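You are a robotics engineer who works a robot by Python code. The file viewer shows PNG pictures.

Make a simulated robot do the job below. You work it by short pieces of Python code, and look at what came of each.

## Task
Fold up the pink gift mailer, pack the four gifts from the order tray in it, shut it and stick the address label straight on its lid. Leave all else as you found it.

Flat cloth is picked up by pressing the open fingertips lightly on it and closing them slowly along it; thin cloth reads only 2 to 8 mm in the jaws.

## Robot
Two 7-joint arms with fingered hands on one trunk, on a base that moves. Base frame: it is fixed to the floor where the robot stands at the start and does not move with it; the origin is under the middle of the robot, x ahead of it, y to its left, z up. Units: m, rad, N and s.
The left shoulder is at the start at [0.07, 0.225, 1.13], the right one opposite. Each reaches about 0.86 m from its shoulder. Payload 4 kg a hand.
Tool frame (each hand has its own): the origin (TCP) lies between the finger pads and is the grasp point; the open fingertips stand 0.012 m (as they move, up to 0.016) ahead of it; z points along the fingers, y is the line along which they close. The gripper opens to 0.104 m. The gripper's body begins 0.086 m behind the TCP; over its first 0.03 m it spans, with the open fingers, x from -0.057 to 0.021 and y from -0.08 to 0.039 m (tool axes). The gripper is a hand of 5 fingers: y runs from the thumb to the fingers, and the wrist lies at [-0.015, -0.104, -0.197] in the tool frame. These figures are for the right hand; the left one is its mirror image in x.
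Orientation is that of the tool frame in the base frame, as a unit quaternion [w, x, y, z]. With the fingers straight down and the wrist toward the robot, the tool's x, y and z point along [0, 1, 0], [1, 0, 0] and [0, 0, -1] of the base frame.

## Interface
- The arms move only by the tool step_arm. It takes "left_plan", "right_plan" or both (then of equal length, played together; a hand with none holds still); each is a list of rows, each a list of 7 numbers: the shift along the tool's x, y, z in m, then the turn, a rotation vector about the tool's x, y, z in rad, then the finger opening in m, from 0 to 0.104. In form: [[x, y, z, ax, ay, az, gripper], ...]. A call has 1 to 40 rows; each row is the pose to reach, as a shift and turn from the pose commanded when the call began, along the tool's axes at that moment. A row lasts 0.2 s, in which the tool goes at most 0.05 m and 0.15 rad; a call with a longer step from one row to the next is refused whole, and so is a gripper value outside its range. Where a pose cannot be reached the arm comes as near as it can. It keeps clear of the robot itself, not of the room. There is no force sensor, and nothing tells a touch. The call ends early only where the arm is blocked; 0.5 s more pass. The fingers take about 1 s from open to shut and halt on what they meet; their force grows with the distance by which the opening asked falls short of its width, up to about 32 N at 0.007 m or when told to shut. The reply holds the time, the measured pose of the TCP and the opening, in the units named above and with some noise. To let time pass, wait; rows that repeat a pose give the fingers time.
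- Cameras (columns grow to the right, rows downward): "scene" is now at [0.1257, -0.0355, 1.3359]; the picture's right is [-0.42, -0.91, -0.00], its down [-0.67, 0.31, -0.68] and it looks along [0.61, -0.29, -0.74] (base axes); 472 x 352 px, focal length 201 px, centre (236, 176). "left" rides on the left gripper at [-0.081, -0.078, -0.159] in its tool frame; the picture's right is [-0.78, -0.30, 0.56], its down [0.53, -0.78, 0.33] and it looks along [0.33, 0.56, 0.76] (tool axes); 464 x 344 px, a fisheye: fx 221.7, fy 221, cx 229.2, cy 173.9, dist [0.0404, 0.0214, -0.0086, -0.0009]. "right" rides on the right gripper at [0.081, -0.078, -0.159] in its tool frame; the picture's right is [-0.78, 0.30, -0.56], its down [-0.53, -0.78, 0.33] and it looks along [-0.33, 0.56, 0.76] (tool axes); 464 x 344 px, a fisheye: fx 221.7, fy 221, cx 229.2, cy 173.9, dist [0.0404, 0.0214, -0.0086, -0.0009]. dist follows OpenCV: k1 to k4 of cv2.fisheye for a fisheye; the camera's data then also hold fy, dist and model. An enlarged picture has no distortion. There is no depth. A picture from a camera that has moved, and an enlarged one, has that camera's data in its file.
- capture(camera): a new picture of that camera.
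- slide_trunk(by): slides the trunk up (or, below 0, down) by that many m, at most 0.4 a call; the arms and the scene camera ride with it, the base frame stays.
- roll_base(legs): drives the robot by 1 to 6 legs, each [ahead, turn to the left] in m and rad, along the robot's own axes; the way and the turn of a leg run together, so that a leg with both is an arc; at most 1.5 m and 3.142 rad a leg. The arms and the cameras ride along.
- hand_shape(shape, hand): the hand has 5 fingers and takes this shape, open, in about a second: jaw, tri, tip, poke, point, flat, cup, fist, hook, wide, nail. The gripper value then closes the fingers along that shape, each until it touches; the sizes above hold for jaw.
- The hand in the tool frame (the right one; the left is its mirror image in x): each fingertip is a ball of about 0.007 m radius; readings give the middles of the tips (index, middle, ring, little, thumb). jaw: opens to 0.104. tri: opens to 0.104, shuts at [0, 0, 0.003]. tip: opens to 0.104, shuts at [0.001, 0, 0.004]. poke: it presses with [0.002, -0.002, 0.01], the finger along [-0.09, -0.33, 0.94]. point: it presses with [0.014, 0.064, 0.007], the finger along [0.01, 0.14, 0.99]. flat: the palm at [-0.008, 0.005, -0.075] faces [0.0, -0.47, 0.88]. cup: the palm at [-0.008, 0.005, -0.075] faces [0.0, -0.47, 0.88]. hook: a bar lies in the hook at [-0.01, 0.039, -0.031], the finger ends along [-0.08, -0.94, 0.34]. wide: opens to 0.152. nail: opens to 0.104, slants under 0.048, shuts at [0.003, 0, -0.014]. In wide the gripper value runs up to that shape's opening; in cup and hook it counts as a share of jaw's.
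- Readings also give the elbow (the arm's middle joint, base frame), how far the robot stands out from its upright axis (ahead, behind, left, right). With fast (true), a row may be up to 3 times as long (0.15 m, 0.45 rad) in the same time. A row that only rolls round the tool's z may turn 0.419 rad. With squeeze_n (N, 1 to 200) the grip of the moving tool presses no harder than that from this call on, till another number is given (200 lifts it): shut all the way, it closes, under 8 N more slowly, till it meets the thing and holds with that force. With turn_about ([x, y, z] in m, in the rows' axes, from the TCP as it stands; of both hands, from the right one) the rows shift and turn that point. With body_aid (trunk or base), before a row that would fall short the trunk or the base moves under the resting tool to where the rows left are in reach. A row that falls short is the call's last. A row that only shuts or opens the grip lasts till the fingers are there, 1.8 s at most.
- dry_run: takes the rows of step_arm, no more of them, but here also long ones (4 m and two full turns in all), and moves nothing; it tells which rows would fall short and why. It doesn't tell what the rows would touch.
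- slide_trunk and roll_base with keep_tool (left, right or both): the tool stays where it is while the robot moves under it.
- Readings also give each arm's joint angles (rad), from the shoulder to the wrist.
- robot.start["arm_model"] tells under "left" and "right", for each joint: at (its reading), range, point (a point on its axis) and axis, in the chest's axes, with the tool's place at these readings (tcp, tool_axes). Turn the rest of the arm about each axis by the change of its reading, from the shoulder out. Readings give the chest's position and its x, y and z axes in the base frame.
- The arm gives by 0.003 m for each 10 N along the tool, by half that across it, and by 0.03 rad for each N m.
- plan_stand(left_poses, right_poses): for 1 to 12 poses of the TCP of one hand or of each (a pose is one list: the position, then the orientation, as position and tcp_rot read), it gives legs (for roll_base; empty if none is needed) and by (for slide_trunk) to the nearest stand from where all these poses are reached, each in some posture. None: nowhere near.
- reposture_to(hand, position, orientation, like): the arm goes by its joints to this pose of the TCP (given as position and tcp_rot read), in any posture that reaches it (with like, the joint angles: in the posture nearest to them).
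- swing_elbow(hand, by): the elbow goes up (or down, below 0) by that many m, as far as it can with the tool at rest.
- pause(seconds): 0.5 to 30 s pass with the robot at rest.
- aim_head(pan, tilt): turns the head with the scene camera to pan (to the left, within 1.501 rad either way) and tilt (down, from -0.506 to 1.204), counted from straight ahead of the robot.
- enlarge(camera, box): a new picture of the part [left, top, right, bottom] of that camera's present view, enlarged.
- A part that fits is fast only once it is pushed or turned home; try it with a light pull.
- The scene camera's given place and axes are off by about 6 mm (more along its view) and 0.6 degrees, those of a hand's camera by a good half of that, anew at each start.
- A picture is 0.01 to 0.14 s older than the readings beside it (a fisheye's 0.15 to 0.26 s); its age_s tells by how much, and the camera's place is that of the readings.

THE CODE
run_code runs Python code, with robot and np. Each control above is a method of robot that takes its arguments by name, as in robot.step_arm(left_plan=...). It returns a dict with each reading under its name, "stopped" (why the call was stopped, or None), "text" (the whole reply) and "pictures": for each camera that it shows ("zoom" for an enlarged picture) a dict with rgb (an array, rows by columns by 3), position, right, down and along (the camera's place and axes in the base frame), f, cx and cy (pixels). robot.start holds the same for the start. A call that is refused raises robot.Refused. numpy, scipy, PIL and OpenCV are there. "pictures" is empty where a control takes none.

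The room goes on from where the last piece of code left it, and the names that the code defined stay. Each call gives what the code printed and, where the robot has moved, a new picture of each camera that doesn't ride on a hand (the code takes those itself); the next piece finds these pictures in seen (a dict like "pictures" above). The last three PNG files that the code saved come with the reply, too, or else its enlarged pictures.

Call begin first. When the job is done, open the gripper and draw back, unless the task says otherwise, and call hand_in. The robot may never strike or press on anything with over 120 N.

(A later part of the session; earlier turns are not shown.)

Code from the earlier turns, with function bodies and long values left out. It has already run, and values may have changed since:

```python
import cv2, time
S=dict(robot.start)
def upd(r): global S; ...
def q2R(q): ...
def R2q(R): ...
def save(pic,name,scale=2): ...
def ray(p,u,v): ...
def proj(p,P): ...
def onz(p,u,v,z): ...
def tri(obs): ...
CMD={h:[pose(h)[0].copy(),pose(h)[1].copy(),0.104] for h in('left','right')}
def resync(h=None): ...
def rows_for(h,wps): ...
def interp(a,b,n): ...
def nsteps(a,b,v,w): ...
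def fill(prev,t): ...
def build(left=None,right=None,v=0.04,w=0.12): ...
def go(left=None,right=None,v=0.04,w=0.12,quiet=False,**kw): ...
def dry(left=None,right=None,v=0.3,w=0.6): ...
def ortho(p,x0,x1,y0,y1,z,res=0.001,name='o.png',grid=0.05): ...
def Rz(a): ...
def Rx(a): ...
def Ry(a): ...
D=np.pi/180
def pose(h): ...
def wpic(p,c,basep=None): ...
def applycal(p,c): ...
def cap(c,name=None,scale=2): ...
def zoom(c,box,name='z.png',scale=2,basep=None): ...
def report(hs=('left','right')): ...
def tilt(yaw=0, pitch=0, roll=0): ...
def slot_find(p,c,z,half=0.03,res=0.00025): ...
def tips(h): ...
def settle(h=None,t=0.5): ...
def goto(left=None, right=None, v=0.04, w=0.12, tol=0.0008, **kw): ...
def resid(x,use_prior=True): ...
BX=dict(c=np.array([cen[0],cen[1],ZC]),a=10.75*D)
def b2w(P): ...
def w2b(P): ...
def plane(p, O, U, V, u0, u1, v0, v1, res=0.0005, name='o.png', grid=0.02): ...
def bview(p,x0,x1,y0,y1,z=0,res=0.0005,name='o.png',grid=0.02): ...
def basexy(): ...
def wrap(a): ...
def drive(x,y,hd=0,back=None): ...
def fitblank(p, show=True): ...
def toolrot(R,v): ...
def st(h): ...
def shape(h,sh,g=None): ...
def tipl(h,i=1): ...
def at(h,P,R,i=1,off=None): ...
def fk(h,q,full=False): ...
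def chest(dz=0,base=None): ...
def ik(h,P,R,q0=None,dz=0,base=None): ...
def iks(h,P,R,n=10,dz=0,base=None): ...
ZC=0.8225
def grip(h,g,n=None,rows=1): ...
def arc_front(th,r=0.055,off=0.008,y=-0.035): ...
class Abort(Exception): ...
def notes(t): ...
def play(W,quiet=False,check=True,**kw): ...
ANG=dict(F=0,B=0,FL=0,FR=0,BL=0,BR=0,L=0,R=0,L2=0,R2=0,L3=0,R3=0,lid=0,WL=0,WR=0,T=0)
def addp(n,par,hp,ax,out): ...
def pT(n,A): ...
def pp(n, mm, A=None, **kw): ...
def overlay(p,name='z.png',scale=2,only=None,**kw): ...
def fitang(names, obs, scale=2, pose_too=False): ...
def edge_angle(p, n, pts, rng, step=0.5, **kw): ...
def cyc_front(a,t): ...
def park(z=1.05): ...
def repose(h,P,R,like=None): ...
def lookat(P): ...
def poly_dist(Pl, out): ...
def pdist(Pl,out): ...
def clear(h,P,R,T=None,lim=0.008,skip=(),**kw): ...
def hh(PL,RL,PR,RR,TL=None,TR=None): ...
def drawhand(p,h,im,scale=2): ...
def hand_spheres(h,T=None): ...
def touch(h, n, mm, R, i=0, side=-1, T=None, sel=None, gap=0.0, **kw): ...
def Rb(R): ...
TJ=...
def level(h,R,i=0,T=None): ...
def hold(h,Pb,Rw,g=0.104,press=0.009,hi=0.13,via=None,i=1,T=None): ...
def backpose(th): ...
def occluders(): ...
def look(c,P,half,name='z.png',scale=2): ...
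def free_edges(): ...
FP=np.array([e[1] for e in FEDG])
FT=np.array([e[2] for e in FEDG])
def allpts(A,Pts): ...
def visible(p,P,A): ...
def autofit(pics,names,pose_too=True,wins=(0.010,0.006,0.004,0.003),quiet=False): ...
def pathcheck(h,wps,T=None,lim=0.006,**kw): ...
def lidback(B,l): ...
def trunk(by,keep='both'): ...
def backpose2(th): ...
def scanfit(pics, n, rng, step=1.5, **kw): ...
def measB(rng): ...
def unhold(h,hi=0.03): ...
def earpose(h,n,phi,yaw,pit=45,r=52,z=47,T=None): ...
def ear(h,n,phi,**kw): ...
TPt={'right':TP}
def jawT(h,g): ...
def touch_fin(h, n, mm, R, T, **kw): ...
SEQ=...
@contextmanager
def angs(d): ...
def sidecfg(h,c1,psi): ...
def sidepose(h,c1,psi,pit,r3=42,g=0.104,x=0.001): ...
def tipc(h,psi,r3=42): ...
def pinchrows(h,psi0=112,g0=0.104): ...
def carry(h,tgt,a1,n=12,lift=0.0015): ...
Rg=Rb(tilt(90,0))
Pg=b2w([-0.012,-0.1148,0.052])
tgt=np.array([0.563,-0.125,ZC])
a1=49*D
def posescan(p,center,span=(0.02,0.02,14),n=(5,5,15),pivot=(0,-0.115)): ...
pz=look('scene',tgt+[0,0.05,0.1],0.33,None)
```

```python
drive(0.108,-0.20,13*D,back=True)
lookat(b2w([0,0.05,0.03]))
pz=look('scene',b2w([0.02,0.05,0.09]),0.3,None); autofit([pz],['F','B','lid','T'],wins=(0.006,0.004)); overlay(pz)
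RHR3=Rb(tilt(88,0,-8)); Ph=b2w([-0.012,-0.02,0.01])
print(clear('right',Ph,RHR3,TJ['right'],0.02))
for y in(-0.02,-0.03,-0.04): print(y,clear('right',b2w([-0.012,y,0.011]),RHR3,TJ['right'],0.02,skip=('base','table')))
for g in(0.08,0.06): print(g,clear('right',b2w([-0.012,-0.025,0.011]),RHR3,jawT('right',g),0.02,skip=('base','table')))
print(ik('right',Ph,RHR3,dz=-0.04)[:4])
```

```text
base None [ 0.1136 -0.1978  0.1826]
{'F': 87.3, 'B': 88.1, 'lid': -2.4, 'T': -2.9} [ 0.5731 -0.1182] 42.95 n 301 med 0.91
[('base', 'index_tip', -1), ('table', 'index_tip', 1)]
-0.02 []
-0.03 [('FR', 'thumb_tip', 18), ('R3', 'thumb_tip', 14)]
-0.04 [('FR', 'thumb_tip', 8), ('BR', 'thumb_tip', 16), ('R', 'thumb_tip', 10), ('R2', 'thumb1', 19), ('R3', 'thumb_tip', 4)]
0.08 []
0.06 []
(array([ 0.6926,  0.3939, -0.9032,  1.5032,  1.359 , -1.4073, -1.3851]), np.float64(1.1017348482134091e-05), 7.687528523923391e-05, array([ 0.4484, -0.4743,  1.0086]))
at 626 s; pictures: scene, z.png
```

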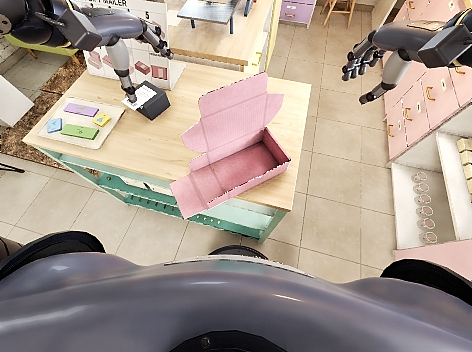

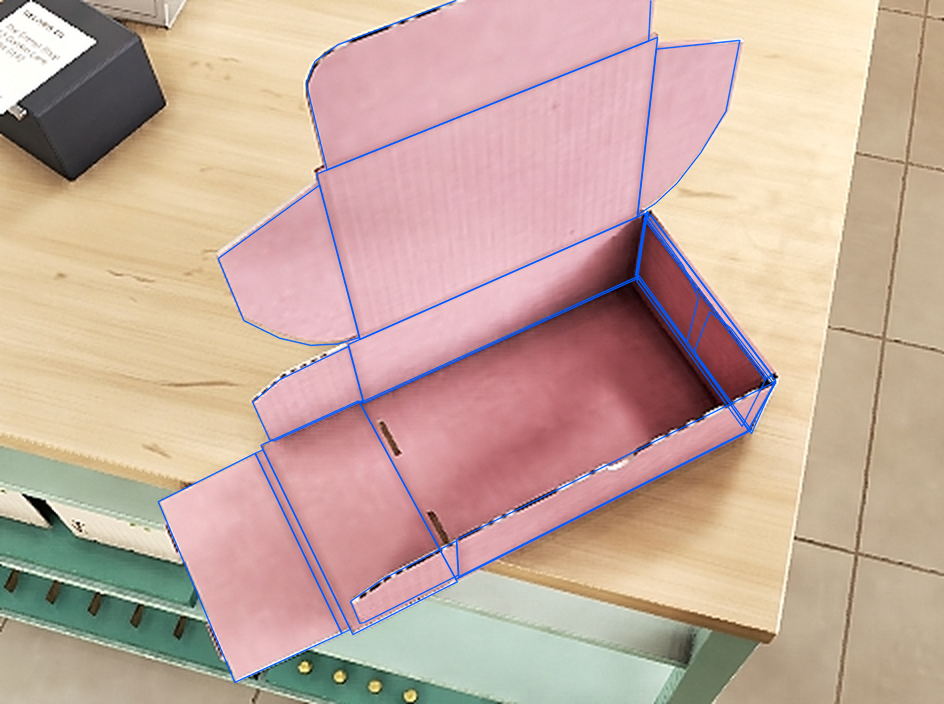

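```python
shape('left','point'); grip('left',0.104); resync(); TPt['left']=np.array(S['left_fingertips'])
wr=[(b2w([-0.10,-0.12,0.30]),Rb(tilt(60,5,-8)),0.09),(b2w([-0.04,-0.04,0.14]),RHR3,0.09)]
P,R=ear('left','BL',-12)
wl=[(b2w([0.0,0.36,0.25]),Rb(tilt(-85,25))),(P+Rz(BX['a'])@[0.02,0.10,0.03],R)]
print(pathcheck('right',wr,jawT('right',0.09)),pathcheck('left',wl)); print(wl[0][0],wl[1][0],ik('left',*wl[1],dz=-0.04)[3:])
goto(left=wl[0],right=wr[0]); trunk(-0.04); resync()
goto(left=wl[1],right=wr[1])
hold('right',[-0.012,-0.040],RHR3,g=0.09,press=0.012,hi=0.10,T=jawT('right',0.09))
pz=look('scene',b2w([0.02,0.08,0.06]),0.3,None); autofit([pz],['F','B','lid'],wins=(0.006,0.004)); overlay(pz)
```

```text
left point [[-0.0138, 0.0608, 0.0016], [0.0099, -0.0067, -0.0552], [0.025, -0.0102, -0.0598], [0.0375, -0.0112, -0.0607], [-0.0182, 0.033, -0.0276]] 0.0
left gap 0.0 [[-0.0131, 0.058, 0.0032], [0.0101, -0.0073, -0.0579], [0.0247, -0.0093, -0.0625], [0.0369, -0.0097, -0.066], [-0.018, 0.0298, -0.0274]]
path 28 rows; clear
path 34 rows; clear
True True
[0.3278 0.1453 1.0725] [0.4699 0.2023 0.858 ] (array([0.184 , 0.3598, 1.1659]), array([0.3963, 0.3961, 0.942 ]))
Traceback (most recent call last):
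  File "code72", line 7, in <module>
    goto(left=wl[0],right=wr[0]); trunk(-0.04); resync()
    ~~~~^^^^^^^^^^^^^^^^^^^^^^^^
  File "code12", line 8, in goto
    ok=go(left,right,v,w,quiet=True,**kw)
  File "code4", line 48, in go
    return play(build(left,right,v,w),quiet,**kw)
  File "code31", line 11, in play
    if 'every row is in reach' not in d['text']: raise Abort('DRY: '+str(notes(d['text'])))
                                                 ^^^^^^^^^^^^^^^^^^^^^^^^^^^^^^^^^^^^^^^^^^
Abort: DRY: ['left hand would fall short: row 4, 5, 6, 7, 8, 9, 10 (row 4: joint 4 at its end (1 is at the shoulder); short by 0.023 m and 0.052 rad; another posture of the arm reaches the last pose; with body_aid the robot looks for a place from which the rows are in reach)']
at 628 s; pictures: scene
```

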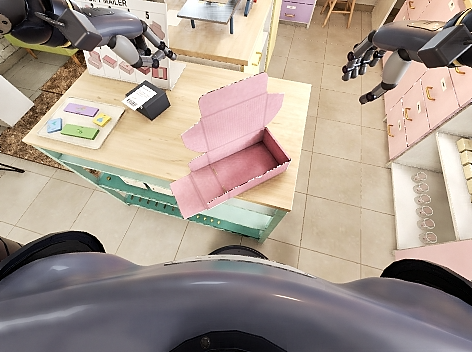

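```python
wl=[([0.46,0.22,1.05],Rb(tilt(-85,25))),(P+Rz(BX['a'])@[0.02,0.10,0.03],R)]
print(pathcheck('left',wl))
goto(left=wl[0],right=wr[0]); trunk(-0.04); resync()
goto(left=wl[1],right=wr[1])
hold('right',[-0.012,-0.040],RHR3,g=0.09,press=0.012,hi=0.10,T=jawT('right',0.09))
pz=look('scene',b2w([0.02,0.08,0.06]),0.3,None); autofit([pz],['F','B','lid'],wins=(0.006,0.004)); overlay(pz)
```

```text
path 28 rows; clear
True
left pos [0.4593 0.2208 1.0503] err [-0.0007  0.0008  0.0003] rot err 0.005 gap 0.0 elbow [0.05 0.36 1.29] q [ 1.22  1.74 -1.57  2.    2.67 -0.61 -1.47]
right pos [ 0.5816 -0.2757  1.1239] err [-0.     -0.0015  0.0014] rot err 0.005 gap 0.0914 elbow [ 0.44 -0.61  1.14] q [ 0.84  0.85 -0.51  2.02  1.71 -1.53 -0.71]
None [] [0.044, -0.2206, 1.2415]
left pos [0.4594 0.2212 1.0507] err [-0.0006  0.0012  0.0007] rot err 0.005 gap 0.0 elbow [0.04 0.35 1.26] q [ 1.26  1.78 -1.49  2.03  2.59 -0.67 -1.3 ]
right pos [ 0.5811 -0.2746  1.1248] err [-0.0005 -0.0004  0.0023] rot err 0.005 gap 0.0914 elbow [ 0.46 -0.6   1.12] q [ 0.95  0.82 -0.5   2.    1.76 -1.59 -0.65]
Traceback (most recent call last):
  File "code73", line 5, in <module>
    goto(left=wl[1],right=wr[1])
    ~~~~^^^^^^^^^^^^^^^^^^^^^^^^
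  File "code12", line 8, in goto
    ok=go(left,right,v,w,quiet=True,**kw)
  File "code4", line 48, in go
    return play(build(left,right,v,w),quiet,**kw)
  File "code31", line 11, in play
    if 'every row is in reach' not in d['text']: raise Abort('DRY: '+str(notes(d['text'])))
                                                 ^^^^^^^^^^^^^^^^^^^^^^^^^^^^^^^^^^^^^^^^^^
Abort: DRY: ['left hand would fall short: row 3, 4, 5 (row 3: joint 3, 5 at its end (1 is at the shoulder); short by 0.037 m and 0.087 rad; another posture of the arm reaches the last pose; with body_aid the robot looks for a place from which the rows are in reach)']
at 633 s; pictures: scene
```

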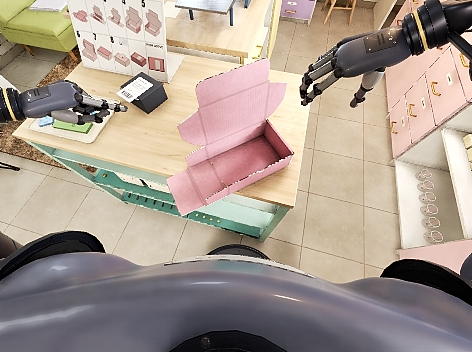

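```python
r=upd(robot.swing_elbow(hand='left',by=-0.22)); print(notes(r['text'])); resync(); report()
goto(left=wl[1],right=wr[1])
hold('right',[-0.012,-0.040],RHR3,g=0.09,press=0.012,hi=0.10,T=jawT('right',0.09))
pz=look('scene',b2w([0.02,0.08,0.06]),0.3,None); autofit([pz],['F','B','lid'],wins=(0.006,0.004)); overlay(pz)
```

```text
[]
left pos [0.461  0.2218 1.0506] err [0. 0. 0.] rot err 0.0 gap 0.0 elbow [0.07 0.29 1.04] q [ 2.96  2.27 -2.56  2.03  1.8  -1.34 -0.76]
right pos [ 0.5821 -0.2742  1.1243] err [0. 0. 0.] rot err 0.0 gap 0.0914 elbow [ 0.46 -0.6   1.12] q [ 0.95  0.82 -0.5   2.    1.76 -1.59 -0.65]
Traceback (most recent call last):
  File "code74", line 3, in <module>
    goto(left=wl[1],right=wr[1])
    ~~~~^^^^^^^^^^^^^^^^^^^^^^^^
  File "code12", line 8, in goto
    ok=go(left,right,v,w,quiet=True,**kw)
  File "code4", line 48, in go
    return play(build(left,right,v,w),quiet,**kw)
  File "code31", line 11, in play
    if 'every row is in reach' not in d['text']: raise Abort('DRY: '+str(notes(d['text'])))
                                                 ^^^^^^^^^^^^^^^^^^^^^^^^^^^^^^^^^^^^^^^^^^
Abort: DRY: ['left hand would fall short: row 3, 4, 5 (row 3: joint 3, 5 at its end (1 is at the shoulder); short by 0.036 m and 0.087 rad; another posture of the arm reaches the last pose; with body_aid the robot looks for a place from which the rows are in reach)']
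at 635 s; pictures: scene
```

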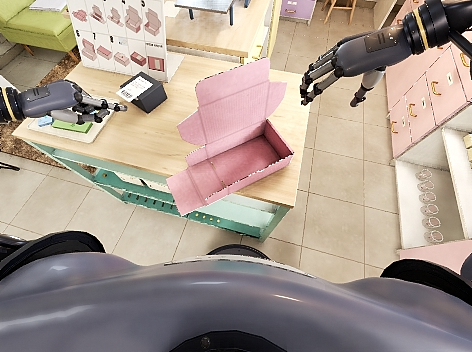

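```python
goto(left=([0.52,0.36,1.12],Rb(tilt(-75,20))))
Rl=Rb(tilt(-85,25)); Pl=np.array([0.50,0.33,1.08])
q,e,er,el,wr_=ik('left',Pl,Rl,[0.3,0.9,-0.2,2.0,2.0,-1.2,-1.0]); print(q,e,er,el)
repose('left',Pl,Rl,like=q)
dry(left=wl[1],v=0.04,w=0.12)
```

```text
left pos [0.5203 0.3607 1.1195] err [ 0.0003  0.0007 -0.0005] rot err 0.004 gap 0.0 elbow [0.1  0.36 1.23] q [ 2.6   1.61 -2.47  1.53  2.31 -1.03 -0.98]
[ 0.0768  1.1132  0.3704  1.5576  1.9969 -1.3876 -0.992 ] 4.04156904904808e-06 1.213639489791248e-05 [0.1147 0.339  1.1029]
None []
left pos [0.5001 0.3295 1.0811] err [0. 0. 0.] rot err 0.0 gap 0.0 elbow [0.11 0.35 1.12] q [ 0.02  1.18  0.35  1.56  2.07 -1.33 -1.02]
every row is in reach
left fingertips at the last pose, as now bent (base frame): [[0.503, -0.009, 0.892], [0.516, 0.082, 0.897], [0.531, 0.089, 0.899], [0.542, 0.093, 0.902], [0.494, 0.031, 0.897]]
at 643 s; pictures: scene
```

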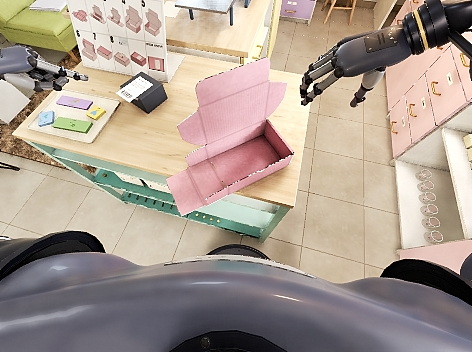

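```python
goto(left=wl[1],right=wr[1])
hold('right',[-0.012,-0.040],RHR3,g=0.09,press=0.012,hi=0.10,T=jawT('right',0.09))
pz=look('scene',b2w([0.02,0.08,0.06]),0.3,None); autofit([pz],['F','B','lid'],wins=(0.006,0.004))
TPt['left']=np.array(S['left_fingertips']); print(TPt['left'])
P,R=ear('left','BL',-12); wps=[(P+Rz(BX['a'])@[0.02,0.05,0.0],R),(P,R)]
if pathcheck('left',wps):
    goto(left=wps)
    go(left=[ear('left','BL',t) for t in list(range(-4,112,8))+[112]],v=0.012); st('right')
    p1=look('scene',b2w([0.03,0.11,0.04]),0.14,None); overlay(p1,'z1.png',BL=112); upd(robot.pause(seconds=4))
    go(left=[ear('left','BL',t) for t in range(104,55,-12)],v=0.012)
    pz=look('scene',b2w([0.02,0.09,0.05]),0.18,None); pl=look('left',b2w([0.02,0.11,0.05]),0.12,None)
    scanfit([pz,pl],'BL',(60,110)); autofit([pz,pl],['F','B','BL','lid'],wins=(0.006,0.004)); overlay(pz); overlay(pl,'z2.png')
```

```text
left pos [0.4691 0.2034 0.858 ] err [-0.0008  0.0012 -0.    ] rot err 0.009 gap 0.0 elbow [0.12 0.26 0.99] q [ 0.01  0.71  0.11  1.32  2.05 -1.54 -1.67]
right pos [ 0.5719 -0.1753  0.9617] err [ 0.0009 -0.0005 -0.0008] rot err 0.006 gap 0.0914 elbow [ 0.47 -0.51  1.06] q [ 0.84  0.52 -0.82  1.77  1.53 -1.57 -1.15]
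right pos [ 0.5915 -0.1555  0.8431] err [0.0004 0.0006 0.0013] rot err 0.004 gap 0.0914 elbow [ 0.45 -0.49  1.02] q [ 0.73  0.43 -0.9   1.49  1.41 -1.42 -1.4 ]
right cmd [ 0.5911 -0.156   0.8207] err [-0.3639  0.3962 12.5966] rot [-0.013 -0.004  0.005] tipz [ 0.2  3.   7.8 27.1  0.5]
{'F': 87.4, 'B': 87.6, 'lid': -2.0} [ 0.5731 -0.1185] 42.84 n 237 med 0.63
[[-0.0131  0.058   0.0032]
 [ 0.0101 -0.0073 -0.0579]
 [ 0.0247 -0.0093 -0.0625]
 [ 0.0369 -0.0097 -0.066 ]
 [-0.018   0.0298 -0.0274]]
path 8 rows; clear
left pos [0.5257 0.1164 0.8276] err [ 0.0016  0.0009 -0.0002] rot err 0.002 gap 0.0 elbow [0.16 0.22 0.97] q [ 0.12  0.56 -0.05  1.32  1.92 -1.39 -1.65]
left pos [0.5007 0.0179 0.8315] err [ 0.0004 -0.0005  0.0007] rot err 0.006 gap 0.0 elbow [0.06 0.16 0.94] q [-0.24  0.41 -0.04  1.82  1.68 -0.89 -1.42]
right cmd [ 0.5911 -0.156   0.8207] err [ 0.1771  0.0536 12.7966] rot [-0.013 -0.006 -0.001] tipz [-0.3  3.2  8.  27.4 -0. ]
left pos [0.4786 0.0623 0.8305] err [ 0.0007 -0.0001  0.0002] rot err 0.006 gap 0.0 elbow [0.05 0.17 0.95] q [-0.29  0.47  0.06  1.78  1.81 -0.98 -1.5 ]
{'F': 87.7, 'B': 86.1, 'BL': 88.9, 'lid': 1.7} [ 0.5721 -0.1194] 42.58 n 286 med 0.88
at 661 s; pictures: scene, z1.png, z.png, z2.png
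```

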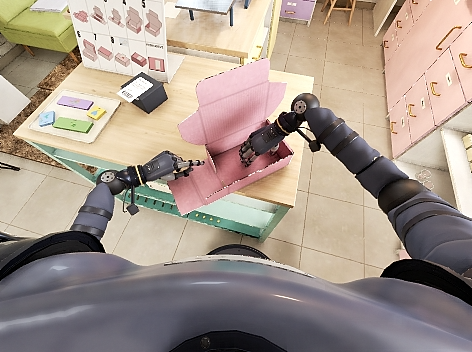

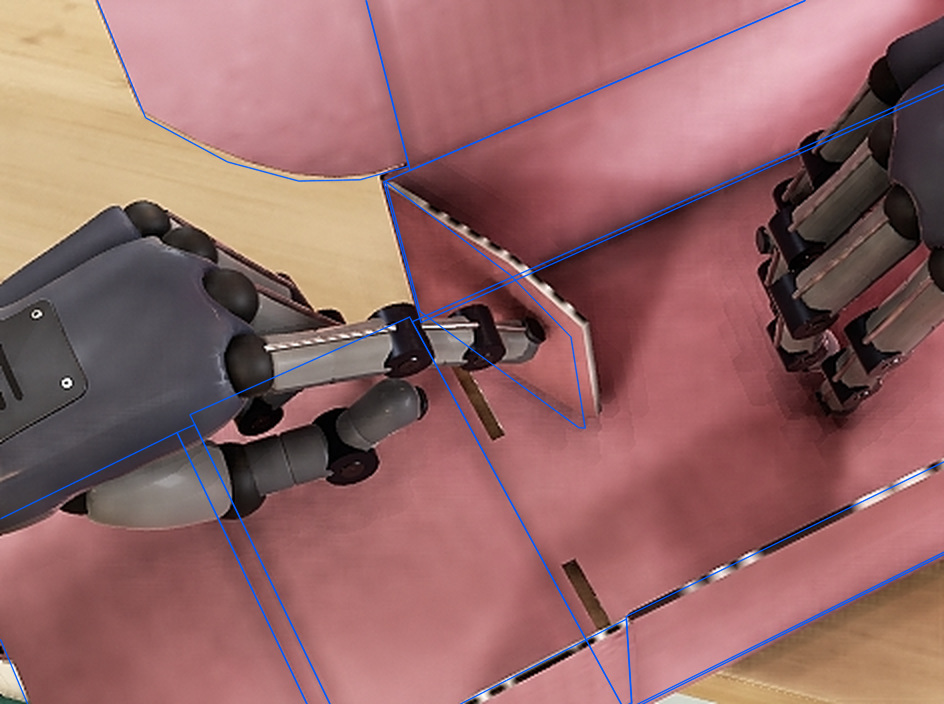

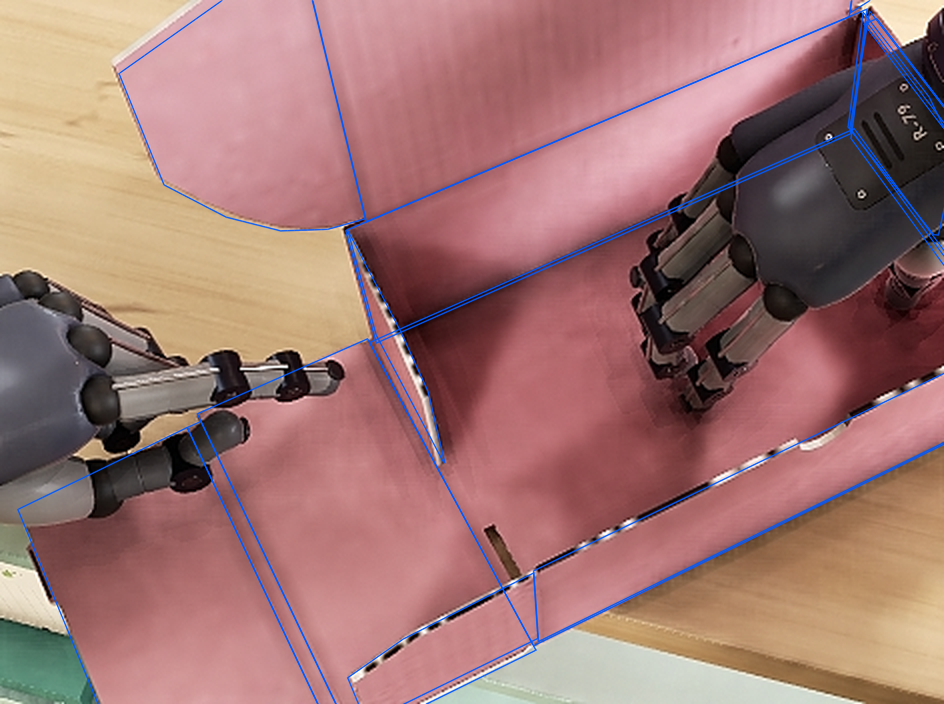

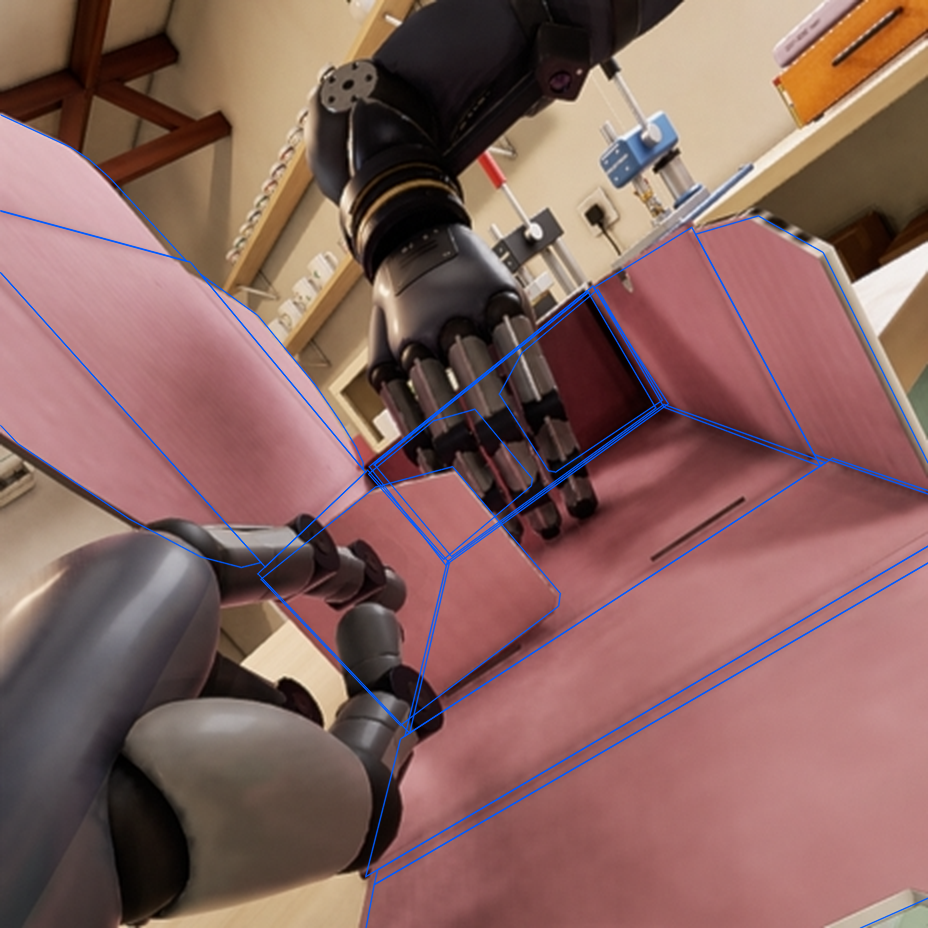

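```python
resync('left'); TPt['left']=np.array(S['left_fingertips']); print(TPt['left'][0])
def bd(v): return Rz(BX['a'])@np.array(v,float)
P,R=ear('left','FL',-12)
wps=[(CMD['left'][0]+bd([0,0.05,0.02]),),(P+bd([-0.005,0.06,0.01]),R),(P,R)]
if pathcheck('left',wps):
    goto(left=wps)
    go(left=[ear('left','FL',t) for t in list(range(-4,109,8))+[110]],v=0.012); st('right')
    p1=look('scene',b2w([-0.03,0.11,0.04]),0.14,None); overlay(p1,'z1.png',FL=110); upd(robot.pause(seconds=4))
    go(left=[ear('left','FL',t) for t in range(103,55,-12)],v=0.012)
    go(left=(CMD['left'][0]+bd([0.02,0.05,0.03]),))
    pz=look('scene',b2w([0.0,0.09,0.05]),0.18,None); pl=look('left',b2w([0.0,0.11,0.05]),0.13,None)
    scanfit([pz,pl],'FL',(60,110)); autofit([pz,pl],['F','B','BL','FL','lid'],wins=(0.006,0.004)); overlay(pz); overlay(pl,'z2.png')
```

```text
[-0.0141  0.063  -0.0003]
path 20 rows; clear
left pos [ 0.3526 -0.0276  0.8233] err [0.0003 0.0024 0.0013] rot err 0.005 gap 0.0 elbow [-0.11  0.07  1.03] q [-0.92  0.23 -0.04  2.16  1.88 -0.46 -1.9 ]
left pos [ 0.46   -0.0122  0.8268] err [0.0006 0.0025 0.0019] rot err 0.003 gap 0.0 elbow [0.03 0.19 0.97] q [-0.35  0.56 -0.2   1.92  1.82 -0.66 -1.5 ]
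right cmd [ 0.5911 -0.156   0.8207] err [-1.6381  1.3323 12.8966] rot [-0.01  -0.009 -0.001] tipz [-0.5  2.2  8.1 26.7  0. ]
left pos [0.4285 0.011  0.8245] err [-0.0003  0.0024 -0.0001] rot err 0.002 gap 0.0962 elbow [0.01 0.2  0.99] q [-0.47  0.58 -0.1   1.94  1.92 -0.71 -1.61]
left pos [0.4083 0.0606 0.8544] err [-0.0013  0.0017 -0.0002] rot err 0.003 gap 0.0962 elbow [-0.02  0.22  1.01] q [-0.58  0.65  0.08  1.99  2.04 -0.8  -1.61]
{'F': 87.6, 'B': 88.3, 'BL': 88.2, 'FL': 83.1, 'lid': 0.1} [ 0.5741 -0.1186] 42.94 n 276 med 1.02
at 674 s; pictures: scene, z1.png, z.png, z2.png
```

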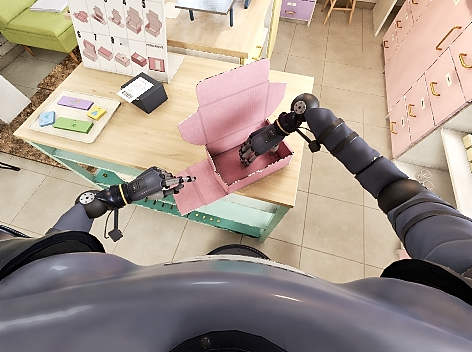

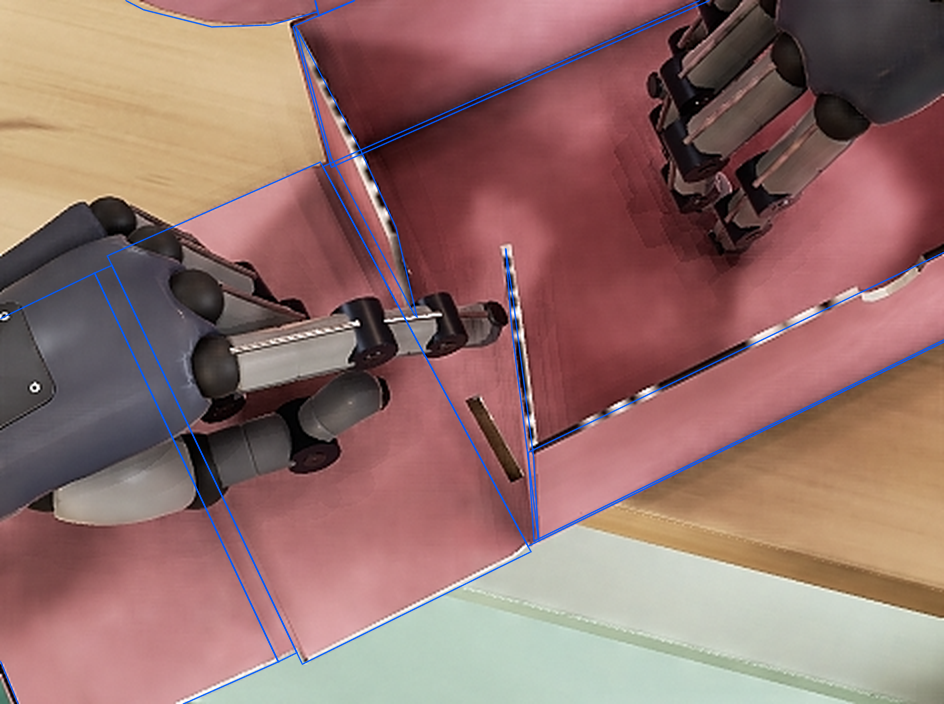

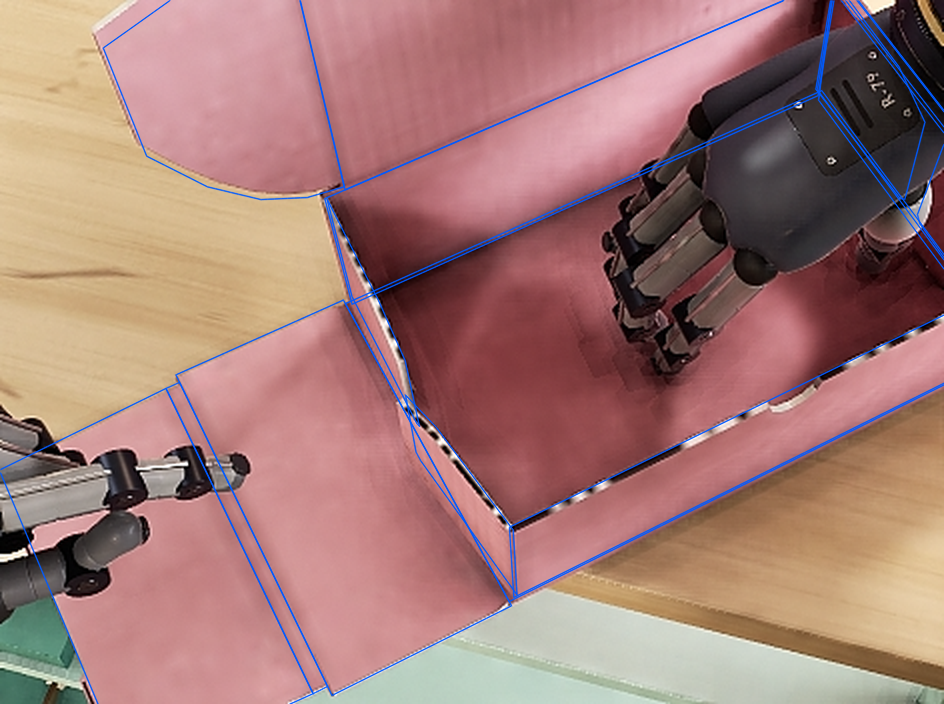

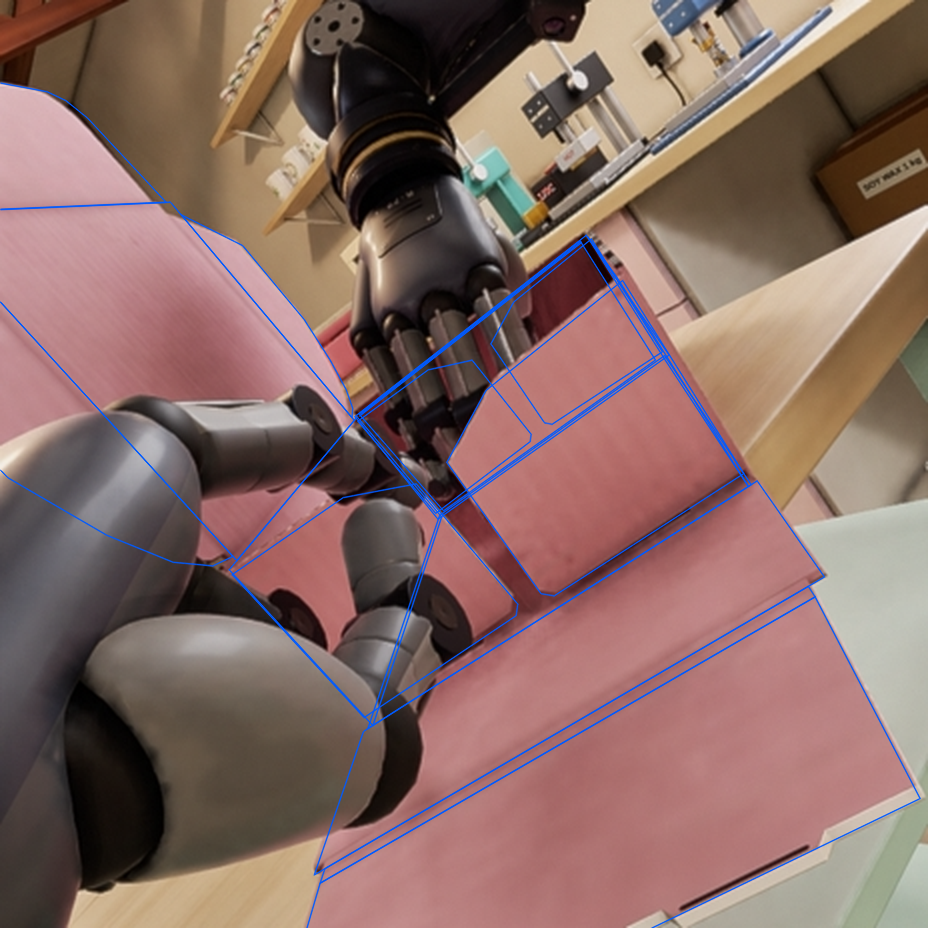

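```python
go(left=(CMD['left'][0]+bd([0,0.12,0.02]),),quiet=True)
shape('left','jaw'); grip('left',0.104); resync('left')
q=None
for c1,psi,pit in SEQ:
    P,R,g,who,kw=sidepose('left',c1,psi,pit); q,e,er,el,wr_=ik('left',P,R,q)
    with angs(kw): print(c1,psi,who,clear('left',P,R,jawT('left',g),0.015),hh(P,R,*pose('right'),TL=jawT('left',g)),clear('right',*pose('right'),lim=0.015,skip=('base','table','R','FR','R2','R3','BR')),round(e,3),q.round(1),wr_.round(2))
with angs(sidecfg('left',90,115)): print(clear('right',*pose('right'),lim=0.03,skip=('base','table','R','FR','R2','R3','BR')))
```

```text
left jaw [[-0.0058, 0.0578, 0.0032], [0.0111, 0.0556, 0.0038], [0.0275, 0.0502, 0.0023], [0.0418, 0.0457, -0.0141], [-0.0011, -0.0559, 0.0027]] 0.0952
left gap 0.1015 [[-0.0058, 0.0578, 0.0032], [0.0104, 0.0584, 0.0037], [0.0275, 0.0591, 0.0003], [0.0429, 0.0566, -0.0186], [-0.0003, -0.0585, 0.0015]]
-10 0 middle1 [('L3', 'middle1', 0)] ('index_tip', 'index_tip', 216) [] 0.0 [-0.3  0.3  0.1  1.2  2.2 -1.4 -2.2] [0.24 0.24 0.74]
0 0 middle2 [('L3', 'middle2', 0)] ('index_tip', 'index_tip', 217) [] 0.0 [-0.4  0.3  0.2  1.3  2.2 -1.3 -2.2] [0.24 0.25 0.77]
8 8 middle2 [('L3', 'middle2', 0)] ('middle_tip', 'middle2', 214) [] 0.0 [-0.5  0.4  0.2  1.5  2.2 -1.3 -2.1] [0.23 0.25 0.81]
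18 15 middle2 [('L3', 'middle2', 0)] ('middle_tip', 'middle1', 201) [] 0.0 [-0.5  0.4  0.2  1.7  2.2 -1.2 -2. ] [0.24 0.25 0.84]
30 16 ring_tip [('L3', 'ring_tip', 0)] ('middle_tip', 'middle1', 187) [] 0.0 [-0.6  0.4  0.2  1.9  2.1 -1.1 -1.8] [0.25 0.24 0.89]
45 16 middle_tip [('L3', 'middle_tip', 0)] ('middle_tip', 'middle1', 168) [] 0.0 [-0.6  0.5  0.2  2.   2.  -0.9 -1.6] [0.26 0.22 0.94]
60 16 middle_tip [('L3', 'middle_tip', 0)] ('middle_tip', 'middle1', 147) [] 0.0 [-0.6  0.6  0.1  2.2  1.8 -0.8 -1.4] [0.28 0.2  0.98]
75 16 middle_tip [('L3', 'middle_tip', 0)] ('middle_tip', 'middle1', 123) [] 0.0 [-0.5  0.6  0.1  2.2  1.6 -0.8 -1. ] [0.31 0.17 1.01]
88 18 middle_tip [('L3', 'middle_tip', 0)] ('middle_tip', 'middle1', 98) [] 0.0 [-0.3  0.6 -0.   2.3  1.3 -0.9 -0.8] [0.33 0.15 1.04]
90 35 middle_tip [('L3', 'middle_tip', 0)] ('middle_tip', 'middle1', 81) [] 0.0 [-0.2  0.6 -0.1  2.3  1.1 -1.  -0.6] [0.35 0.13 1.06]
90 50 middle_tip [('L3', 'middle_tip', -1)] ('middle_tip', 'middle1', 69) [] 0.0 [-0.1  0.5 -0.2  2.3  1.  -1.1 -0.5] [0.37 0.11 1.07]
90 65 middle_tip [('L3', 'middle_tip', -1)] ('middle_tip', 'middle1', 58) [] 0.0 [ 0.   0.5 -0.3  2.3  0.9 -1.3 -0.3] [0.39 0.09 1.09]
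90 80 middle_tip [('L3', 'middle_tip', -1)] ('index_tip', 'middle1', 47) [] 0.0 [ 0.1  0.5 -0.4  2.3  0.8 -1.4 -0.3] [0.4  0.07 1.1 ]
90 95 middle_tip [('L3', 'middle_tip', 0)] ('index_tip', 'middle1', 39) [('L3', 'middle1', 13)] 0.0 [ 0.2  0.5 -0.4  2.3  0.8 -1.5 -0.2] [0.42 0.06 1.11]
90 108 middle_tip [('L3', 'middle_tip', 0)] ('index_tip', 'middle1', 36) [('L3', 'middle1', 14)] 0.0 [ 0.2  0.5 -0.4  2.2  0.7 -1.5 -0.2] [0.42 0.06 1.1 ]
[('L3', 'middle2', 18)]
at 678 s; pictures: scene
```

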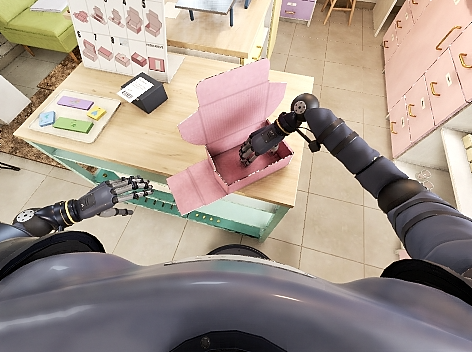

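```python
P,R,g,_,_=sidepose('left',*SEQ[0])
wps=[(CMD['left'][0]+bd([0,0.04,0.0]),Rb(tilt(-90,50))),(P+bd([0,0.12,0.0]),R),(P,R)]
if pathcheck('left',wps):
    goto(left=wps)
    go(left=[sidepose('left',*s)[:3] for s in SEQ[1:9]],v=0.012); st('right')
    ANG.update(sidecfg('left',88,18))
    pz=look('scene',b2w([0.0,0.09,0.08]),0.18,None); pr=look('right',b2w([0.0,0.11,0.07]),0.13,None); overlay(pz); overlay(pr,'z2.png')
```

```text
path 23 rows; clear
left pos [0.3821 0.0698 0.7113] err [-0.0009 -0.0023  0.0004] rot err 0.004 gap 0.1015 elbow [0.04 0.13 0.94] q [-0.35  0.34  0.1   1.2   2.24 -1.35 -2.26]
left pos [ 0.4499 -0.0038  0.9209] err [-0.002  -0.0019  0.0012] rot err 0.006 gap 0.101 elbow [0.05 0.28 1.03] q [-0.29  0.86 -0.21  2.3   1.32 -0.6  -0.66]
right cmd [ 0.5911 -0.156   0.8207] err [-1.449   1.3974 12.6966] rot [-0.01  -0.009 -0.001] tipz [-0.4  2.   7.9 26.5 -0.2]
at 688 s; pictures: scene, z.png, z2.png
```

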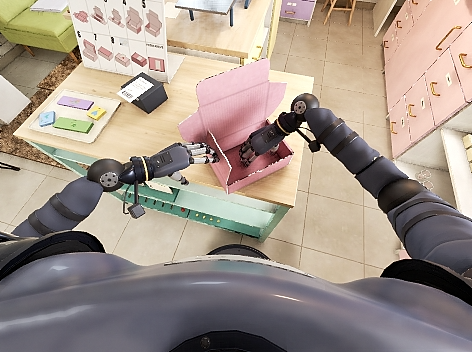

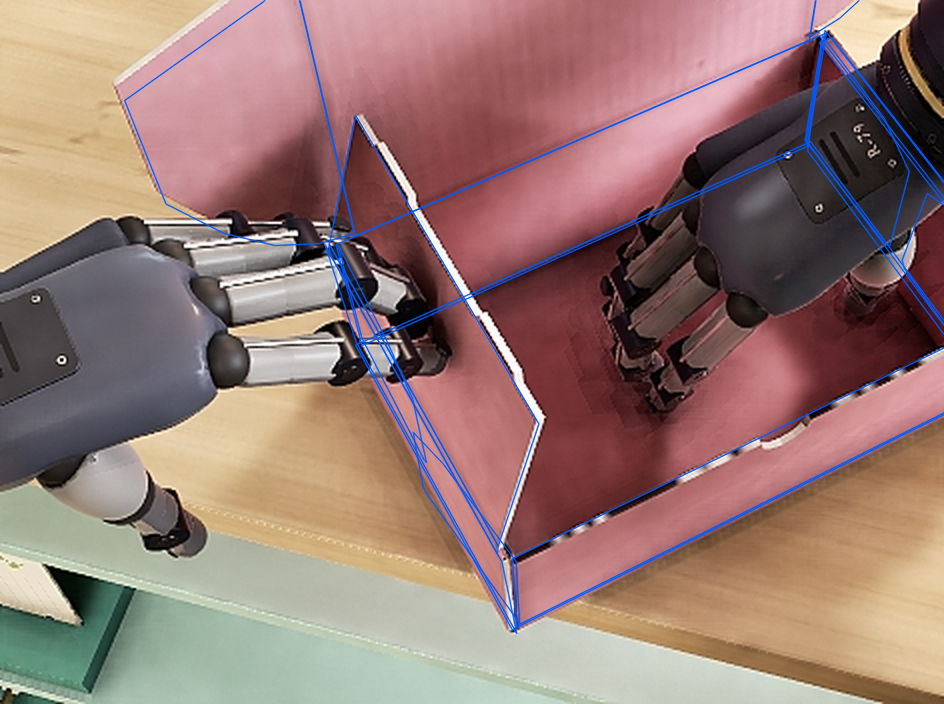

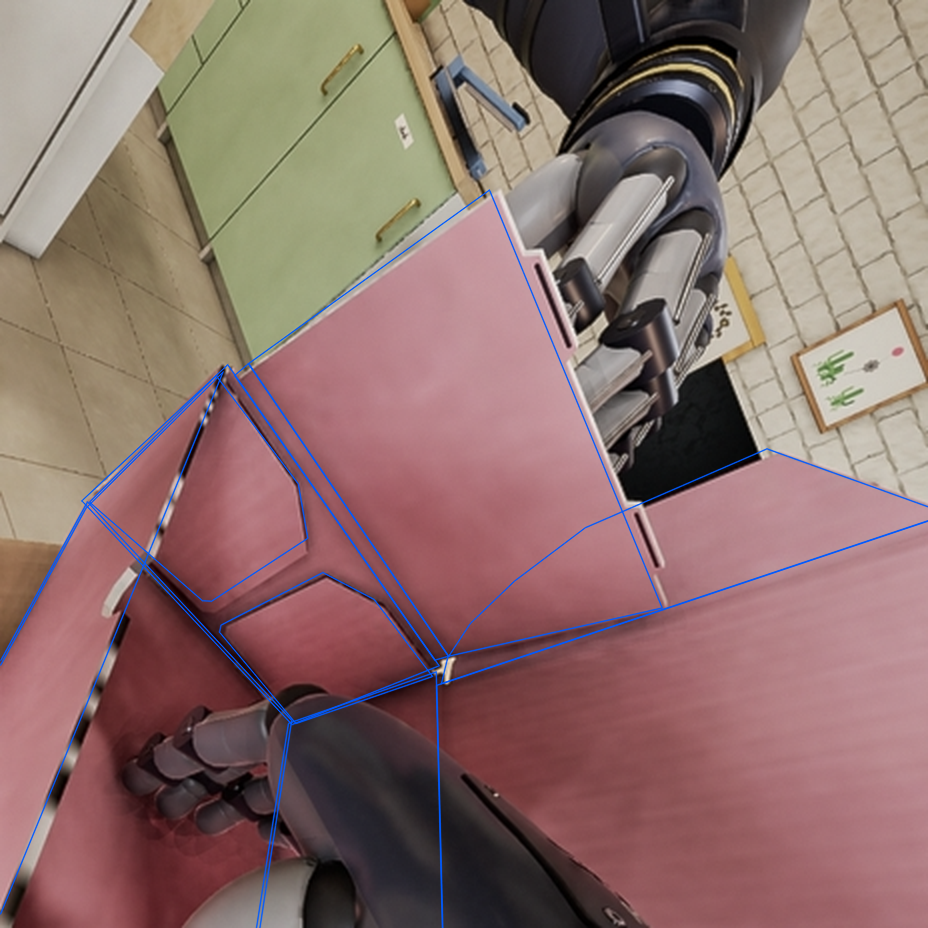

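```python
ANG.update(FL=90,BL=90)
go(left=[sidepose('left',*s)[:3] for s in SEQ[9:]],v=0.01); st('right'); st('left'); print(w2b(tips('left')))
ANG.update(sidecfg('left',90,108))
pr=look('right',b2w([0.0,0.09,0.05]),0.12,None); overlay(pr,'z1.png')
e=pose('left')[0]-CMD['left'][0]
if np.linalg.norm(e)<0.006:
    resync('left'); rows,info=pinchrows('left'); k=[i for i,r in enumerate(rows) if r[2]<0.018][0]
    play({'left':rows[:k]},squeeze_n=200); st('right'); print(w2b(tips('left')),S['left_finger_gap'])
    pz=look('scene',b2w([0.0,0.09,0.06]),0.15,'z.png'); pr=look('right',b2w([0.0,0.10,0.03]),0.10,'z2.png')
```

```text
left pos [ 0.4769 -0.0326  0.8994] err [-0.0015 -0.0022  0.0007] rot err 0.008 gap 0.1014 elbow [0.19 0.23 0.98] q [ 0.26  0.61 -0.57  2.25  0.8  -1.36 -0.1 ]
right cmd [ 0.5911 -0.156   0.8207] err [-1.2924  1.5571 12.5966] rot [-0.01  -0.009 -0.001] tipz [-0.5  1.9  7.8 26.4  0.8]
left cmd [ 0.4784 -0.0304  0.8987] err [-1.4535 -2.1767  0.6915] rot [-0.005 -0.005 -0.003] tipz [67.  66.3 69.8 88.6 68.1]
[[-0.0182  0.0713  0.074 ]
 [-0.001   0.0676  0.0733]
 [ 0.0151  0.0702  0.0768]
 [ 0.0306  0.0728  0.0956]
 [-0.013   0.1877  0.0751]]
left pos [ 0.4899 -0.0423  0.8667] err [-0.0005  0.001   0.0044] rot err 0.008 gap 0.0223 elbow [0.2  0.22 0.97] q [ 0.25  0.57 -0.64  2.14  0.74 -1.29 -0.15]
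right cmd [ 0.5911 -0.156   0.8207] err [-1.449   1.3974 12.5966] rot [-0.01  -0.009 -0.001] tipz [-0.6  1.9  7.8 26.4  1.1]
[[-0.0157  0.0974  0.0415]
 [ 0.0012  0.0963  0.0416]
 [ 0.0188  0.0972  0.044 ]
 [ 0.0329  0.0964  0.0559]
 [-0.0087  0.1285  0.0425]] 0.0223
at 696 s; pictures: scene, z1.png, z.png, z2.png
```

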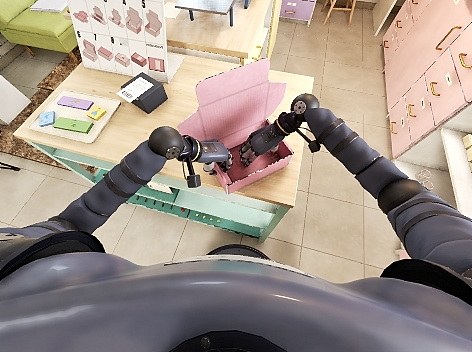

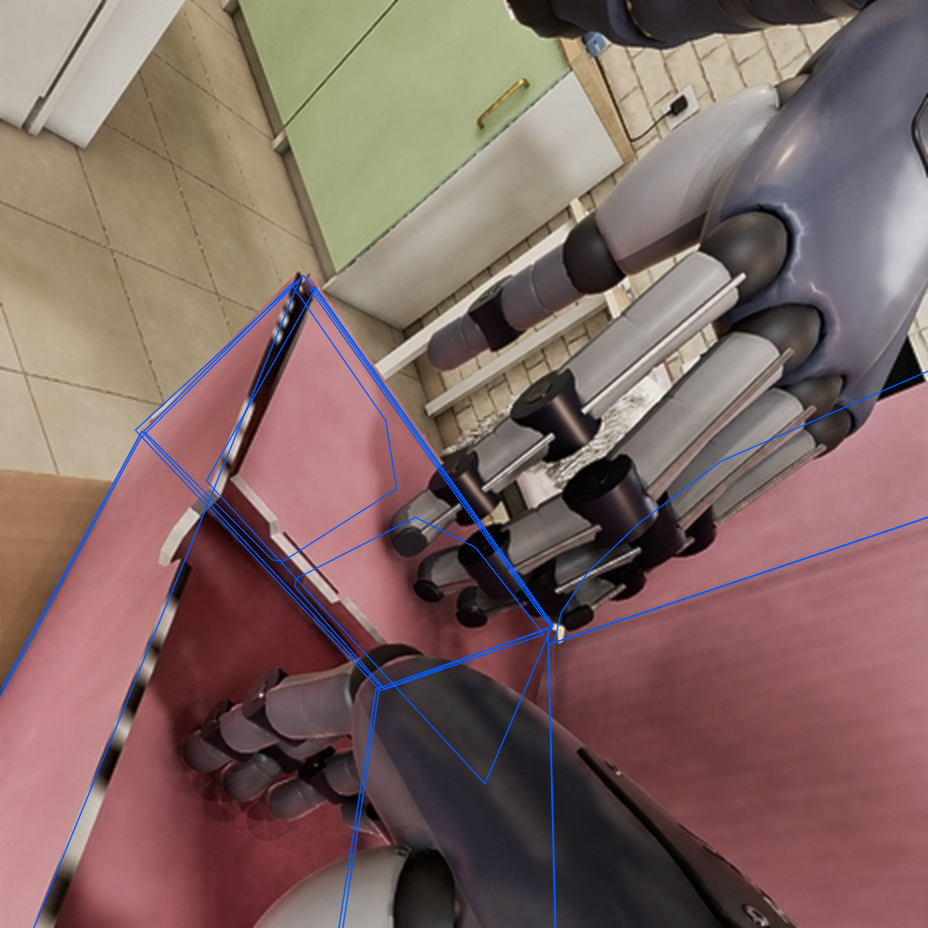

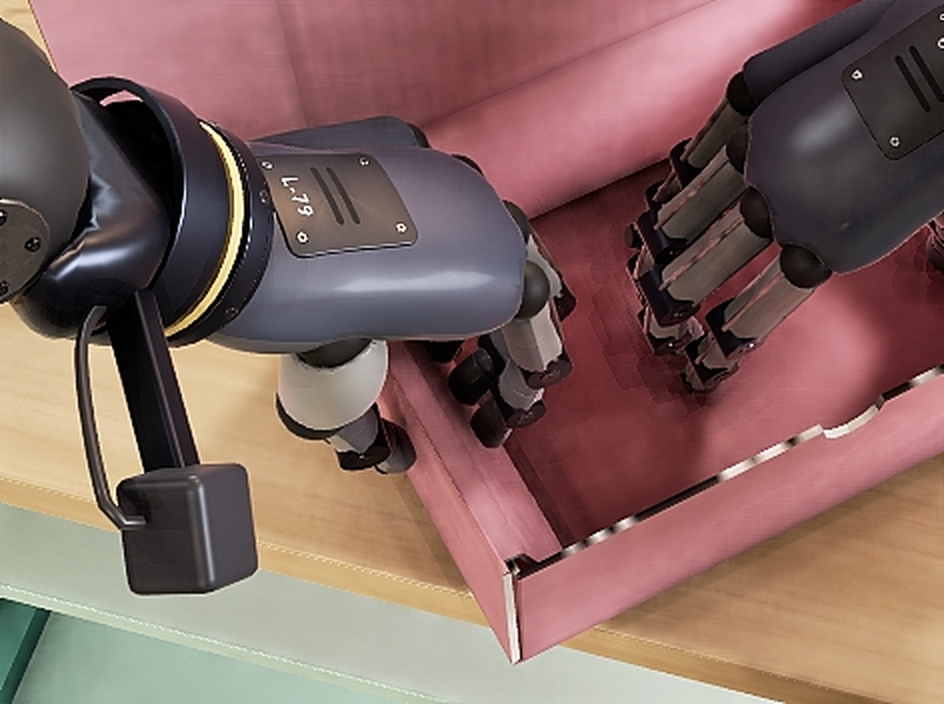

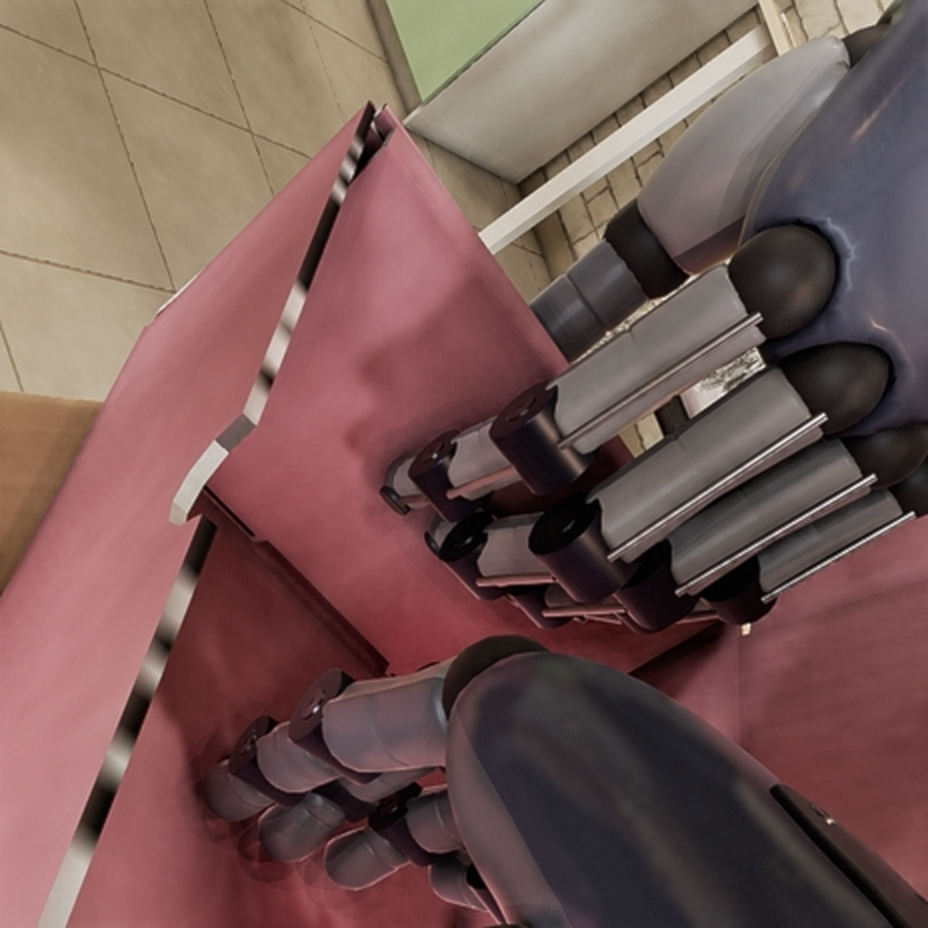

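```python
go(left=(CMD['left'][0]+bd([0,0.0025,0.005]),),v=0.003)
grip('left',0.012,rows=2); grip('left',0.0,200,rows=3); st('left'); st('right'); print(w2b(tips('left')))
pz=look('scene',b2w([0.0,0.09,0.06]),0.15,'z.png'); pr=look('right',b2w([0.0,0.10,0.03]),0.10,'z2.png')
```

```text
left pos [ 0.4889 -0.0429  0.8675] err [ 0.0002 -0.0013  0.0002] rot err 0.011 gap 0.0216 elbow [0.2  0.22 0.97] q [ 0.25  0.58 -0.63  2.15  0.75 -1.29 -0.14]
left gap 0.0158 [[-0.0066, 0.0162, 0.0034], [0.0115, 0.0169, 0.0028], [0.0275, 0.0151, -0.0006], [0.0429, 0.0124, -0.0129], [-0.0005, -0.0136, 0.0021]]
left gap 0.0149 [[-0.0004, 0.0151, 0.0031], [0.0107, 0.0148, 0.0025], [0.0269, 0.0142, -0.0015], [0.0432, 0.0117, -0.0129], [0.0012, -0.0133, 0.0019]]
left cmd [ 0.4887 -0.0415  0.8673] err [-0.0604 -1.758   2.0988] rot [0.002 0.002 0.013] tipz [36.8 37.4 41.4 52.9 38. ]
right cmd [ 0.5911 -0.156   0.8207] err [-1.3544  1.43   12.5966] rot [-0.01  -0.009 -0.001] tipz [-0.5  1.9  7.8 26.4  1.1]
[[-0.0118  0.0983  0.0438]
 [-0.0007  0.0984  0.0444]
 [ 0.0155  0.0988  0.0484]
 [ 0.0318  0.1011  0.0599]
 [-0.0099  0.1267  0.045 ]]
at 699 s; pictures: scene, z.png, z2.png
```

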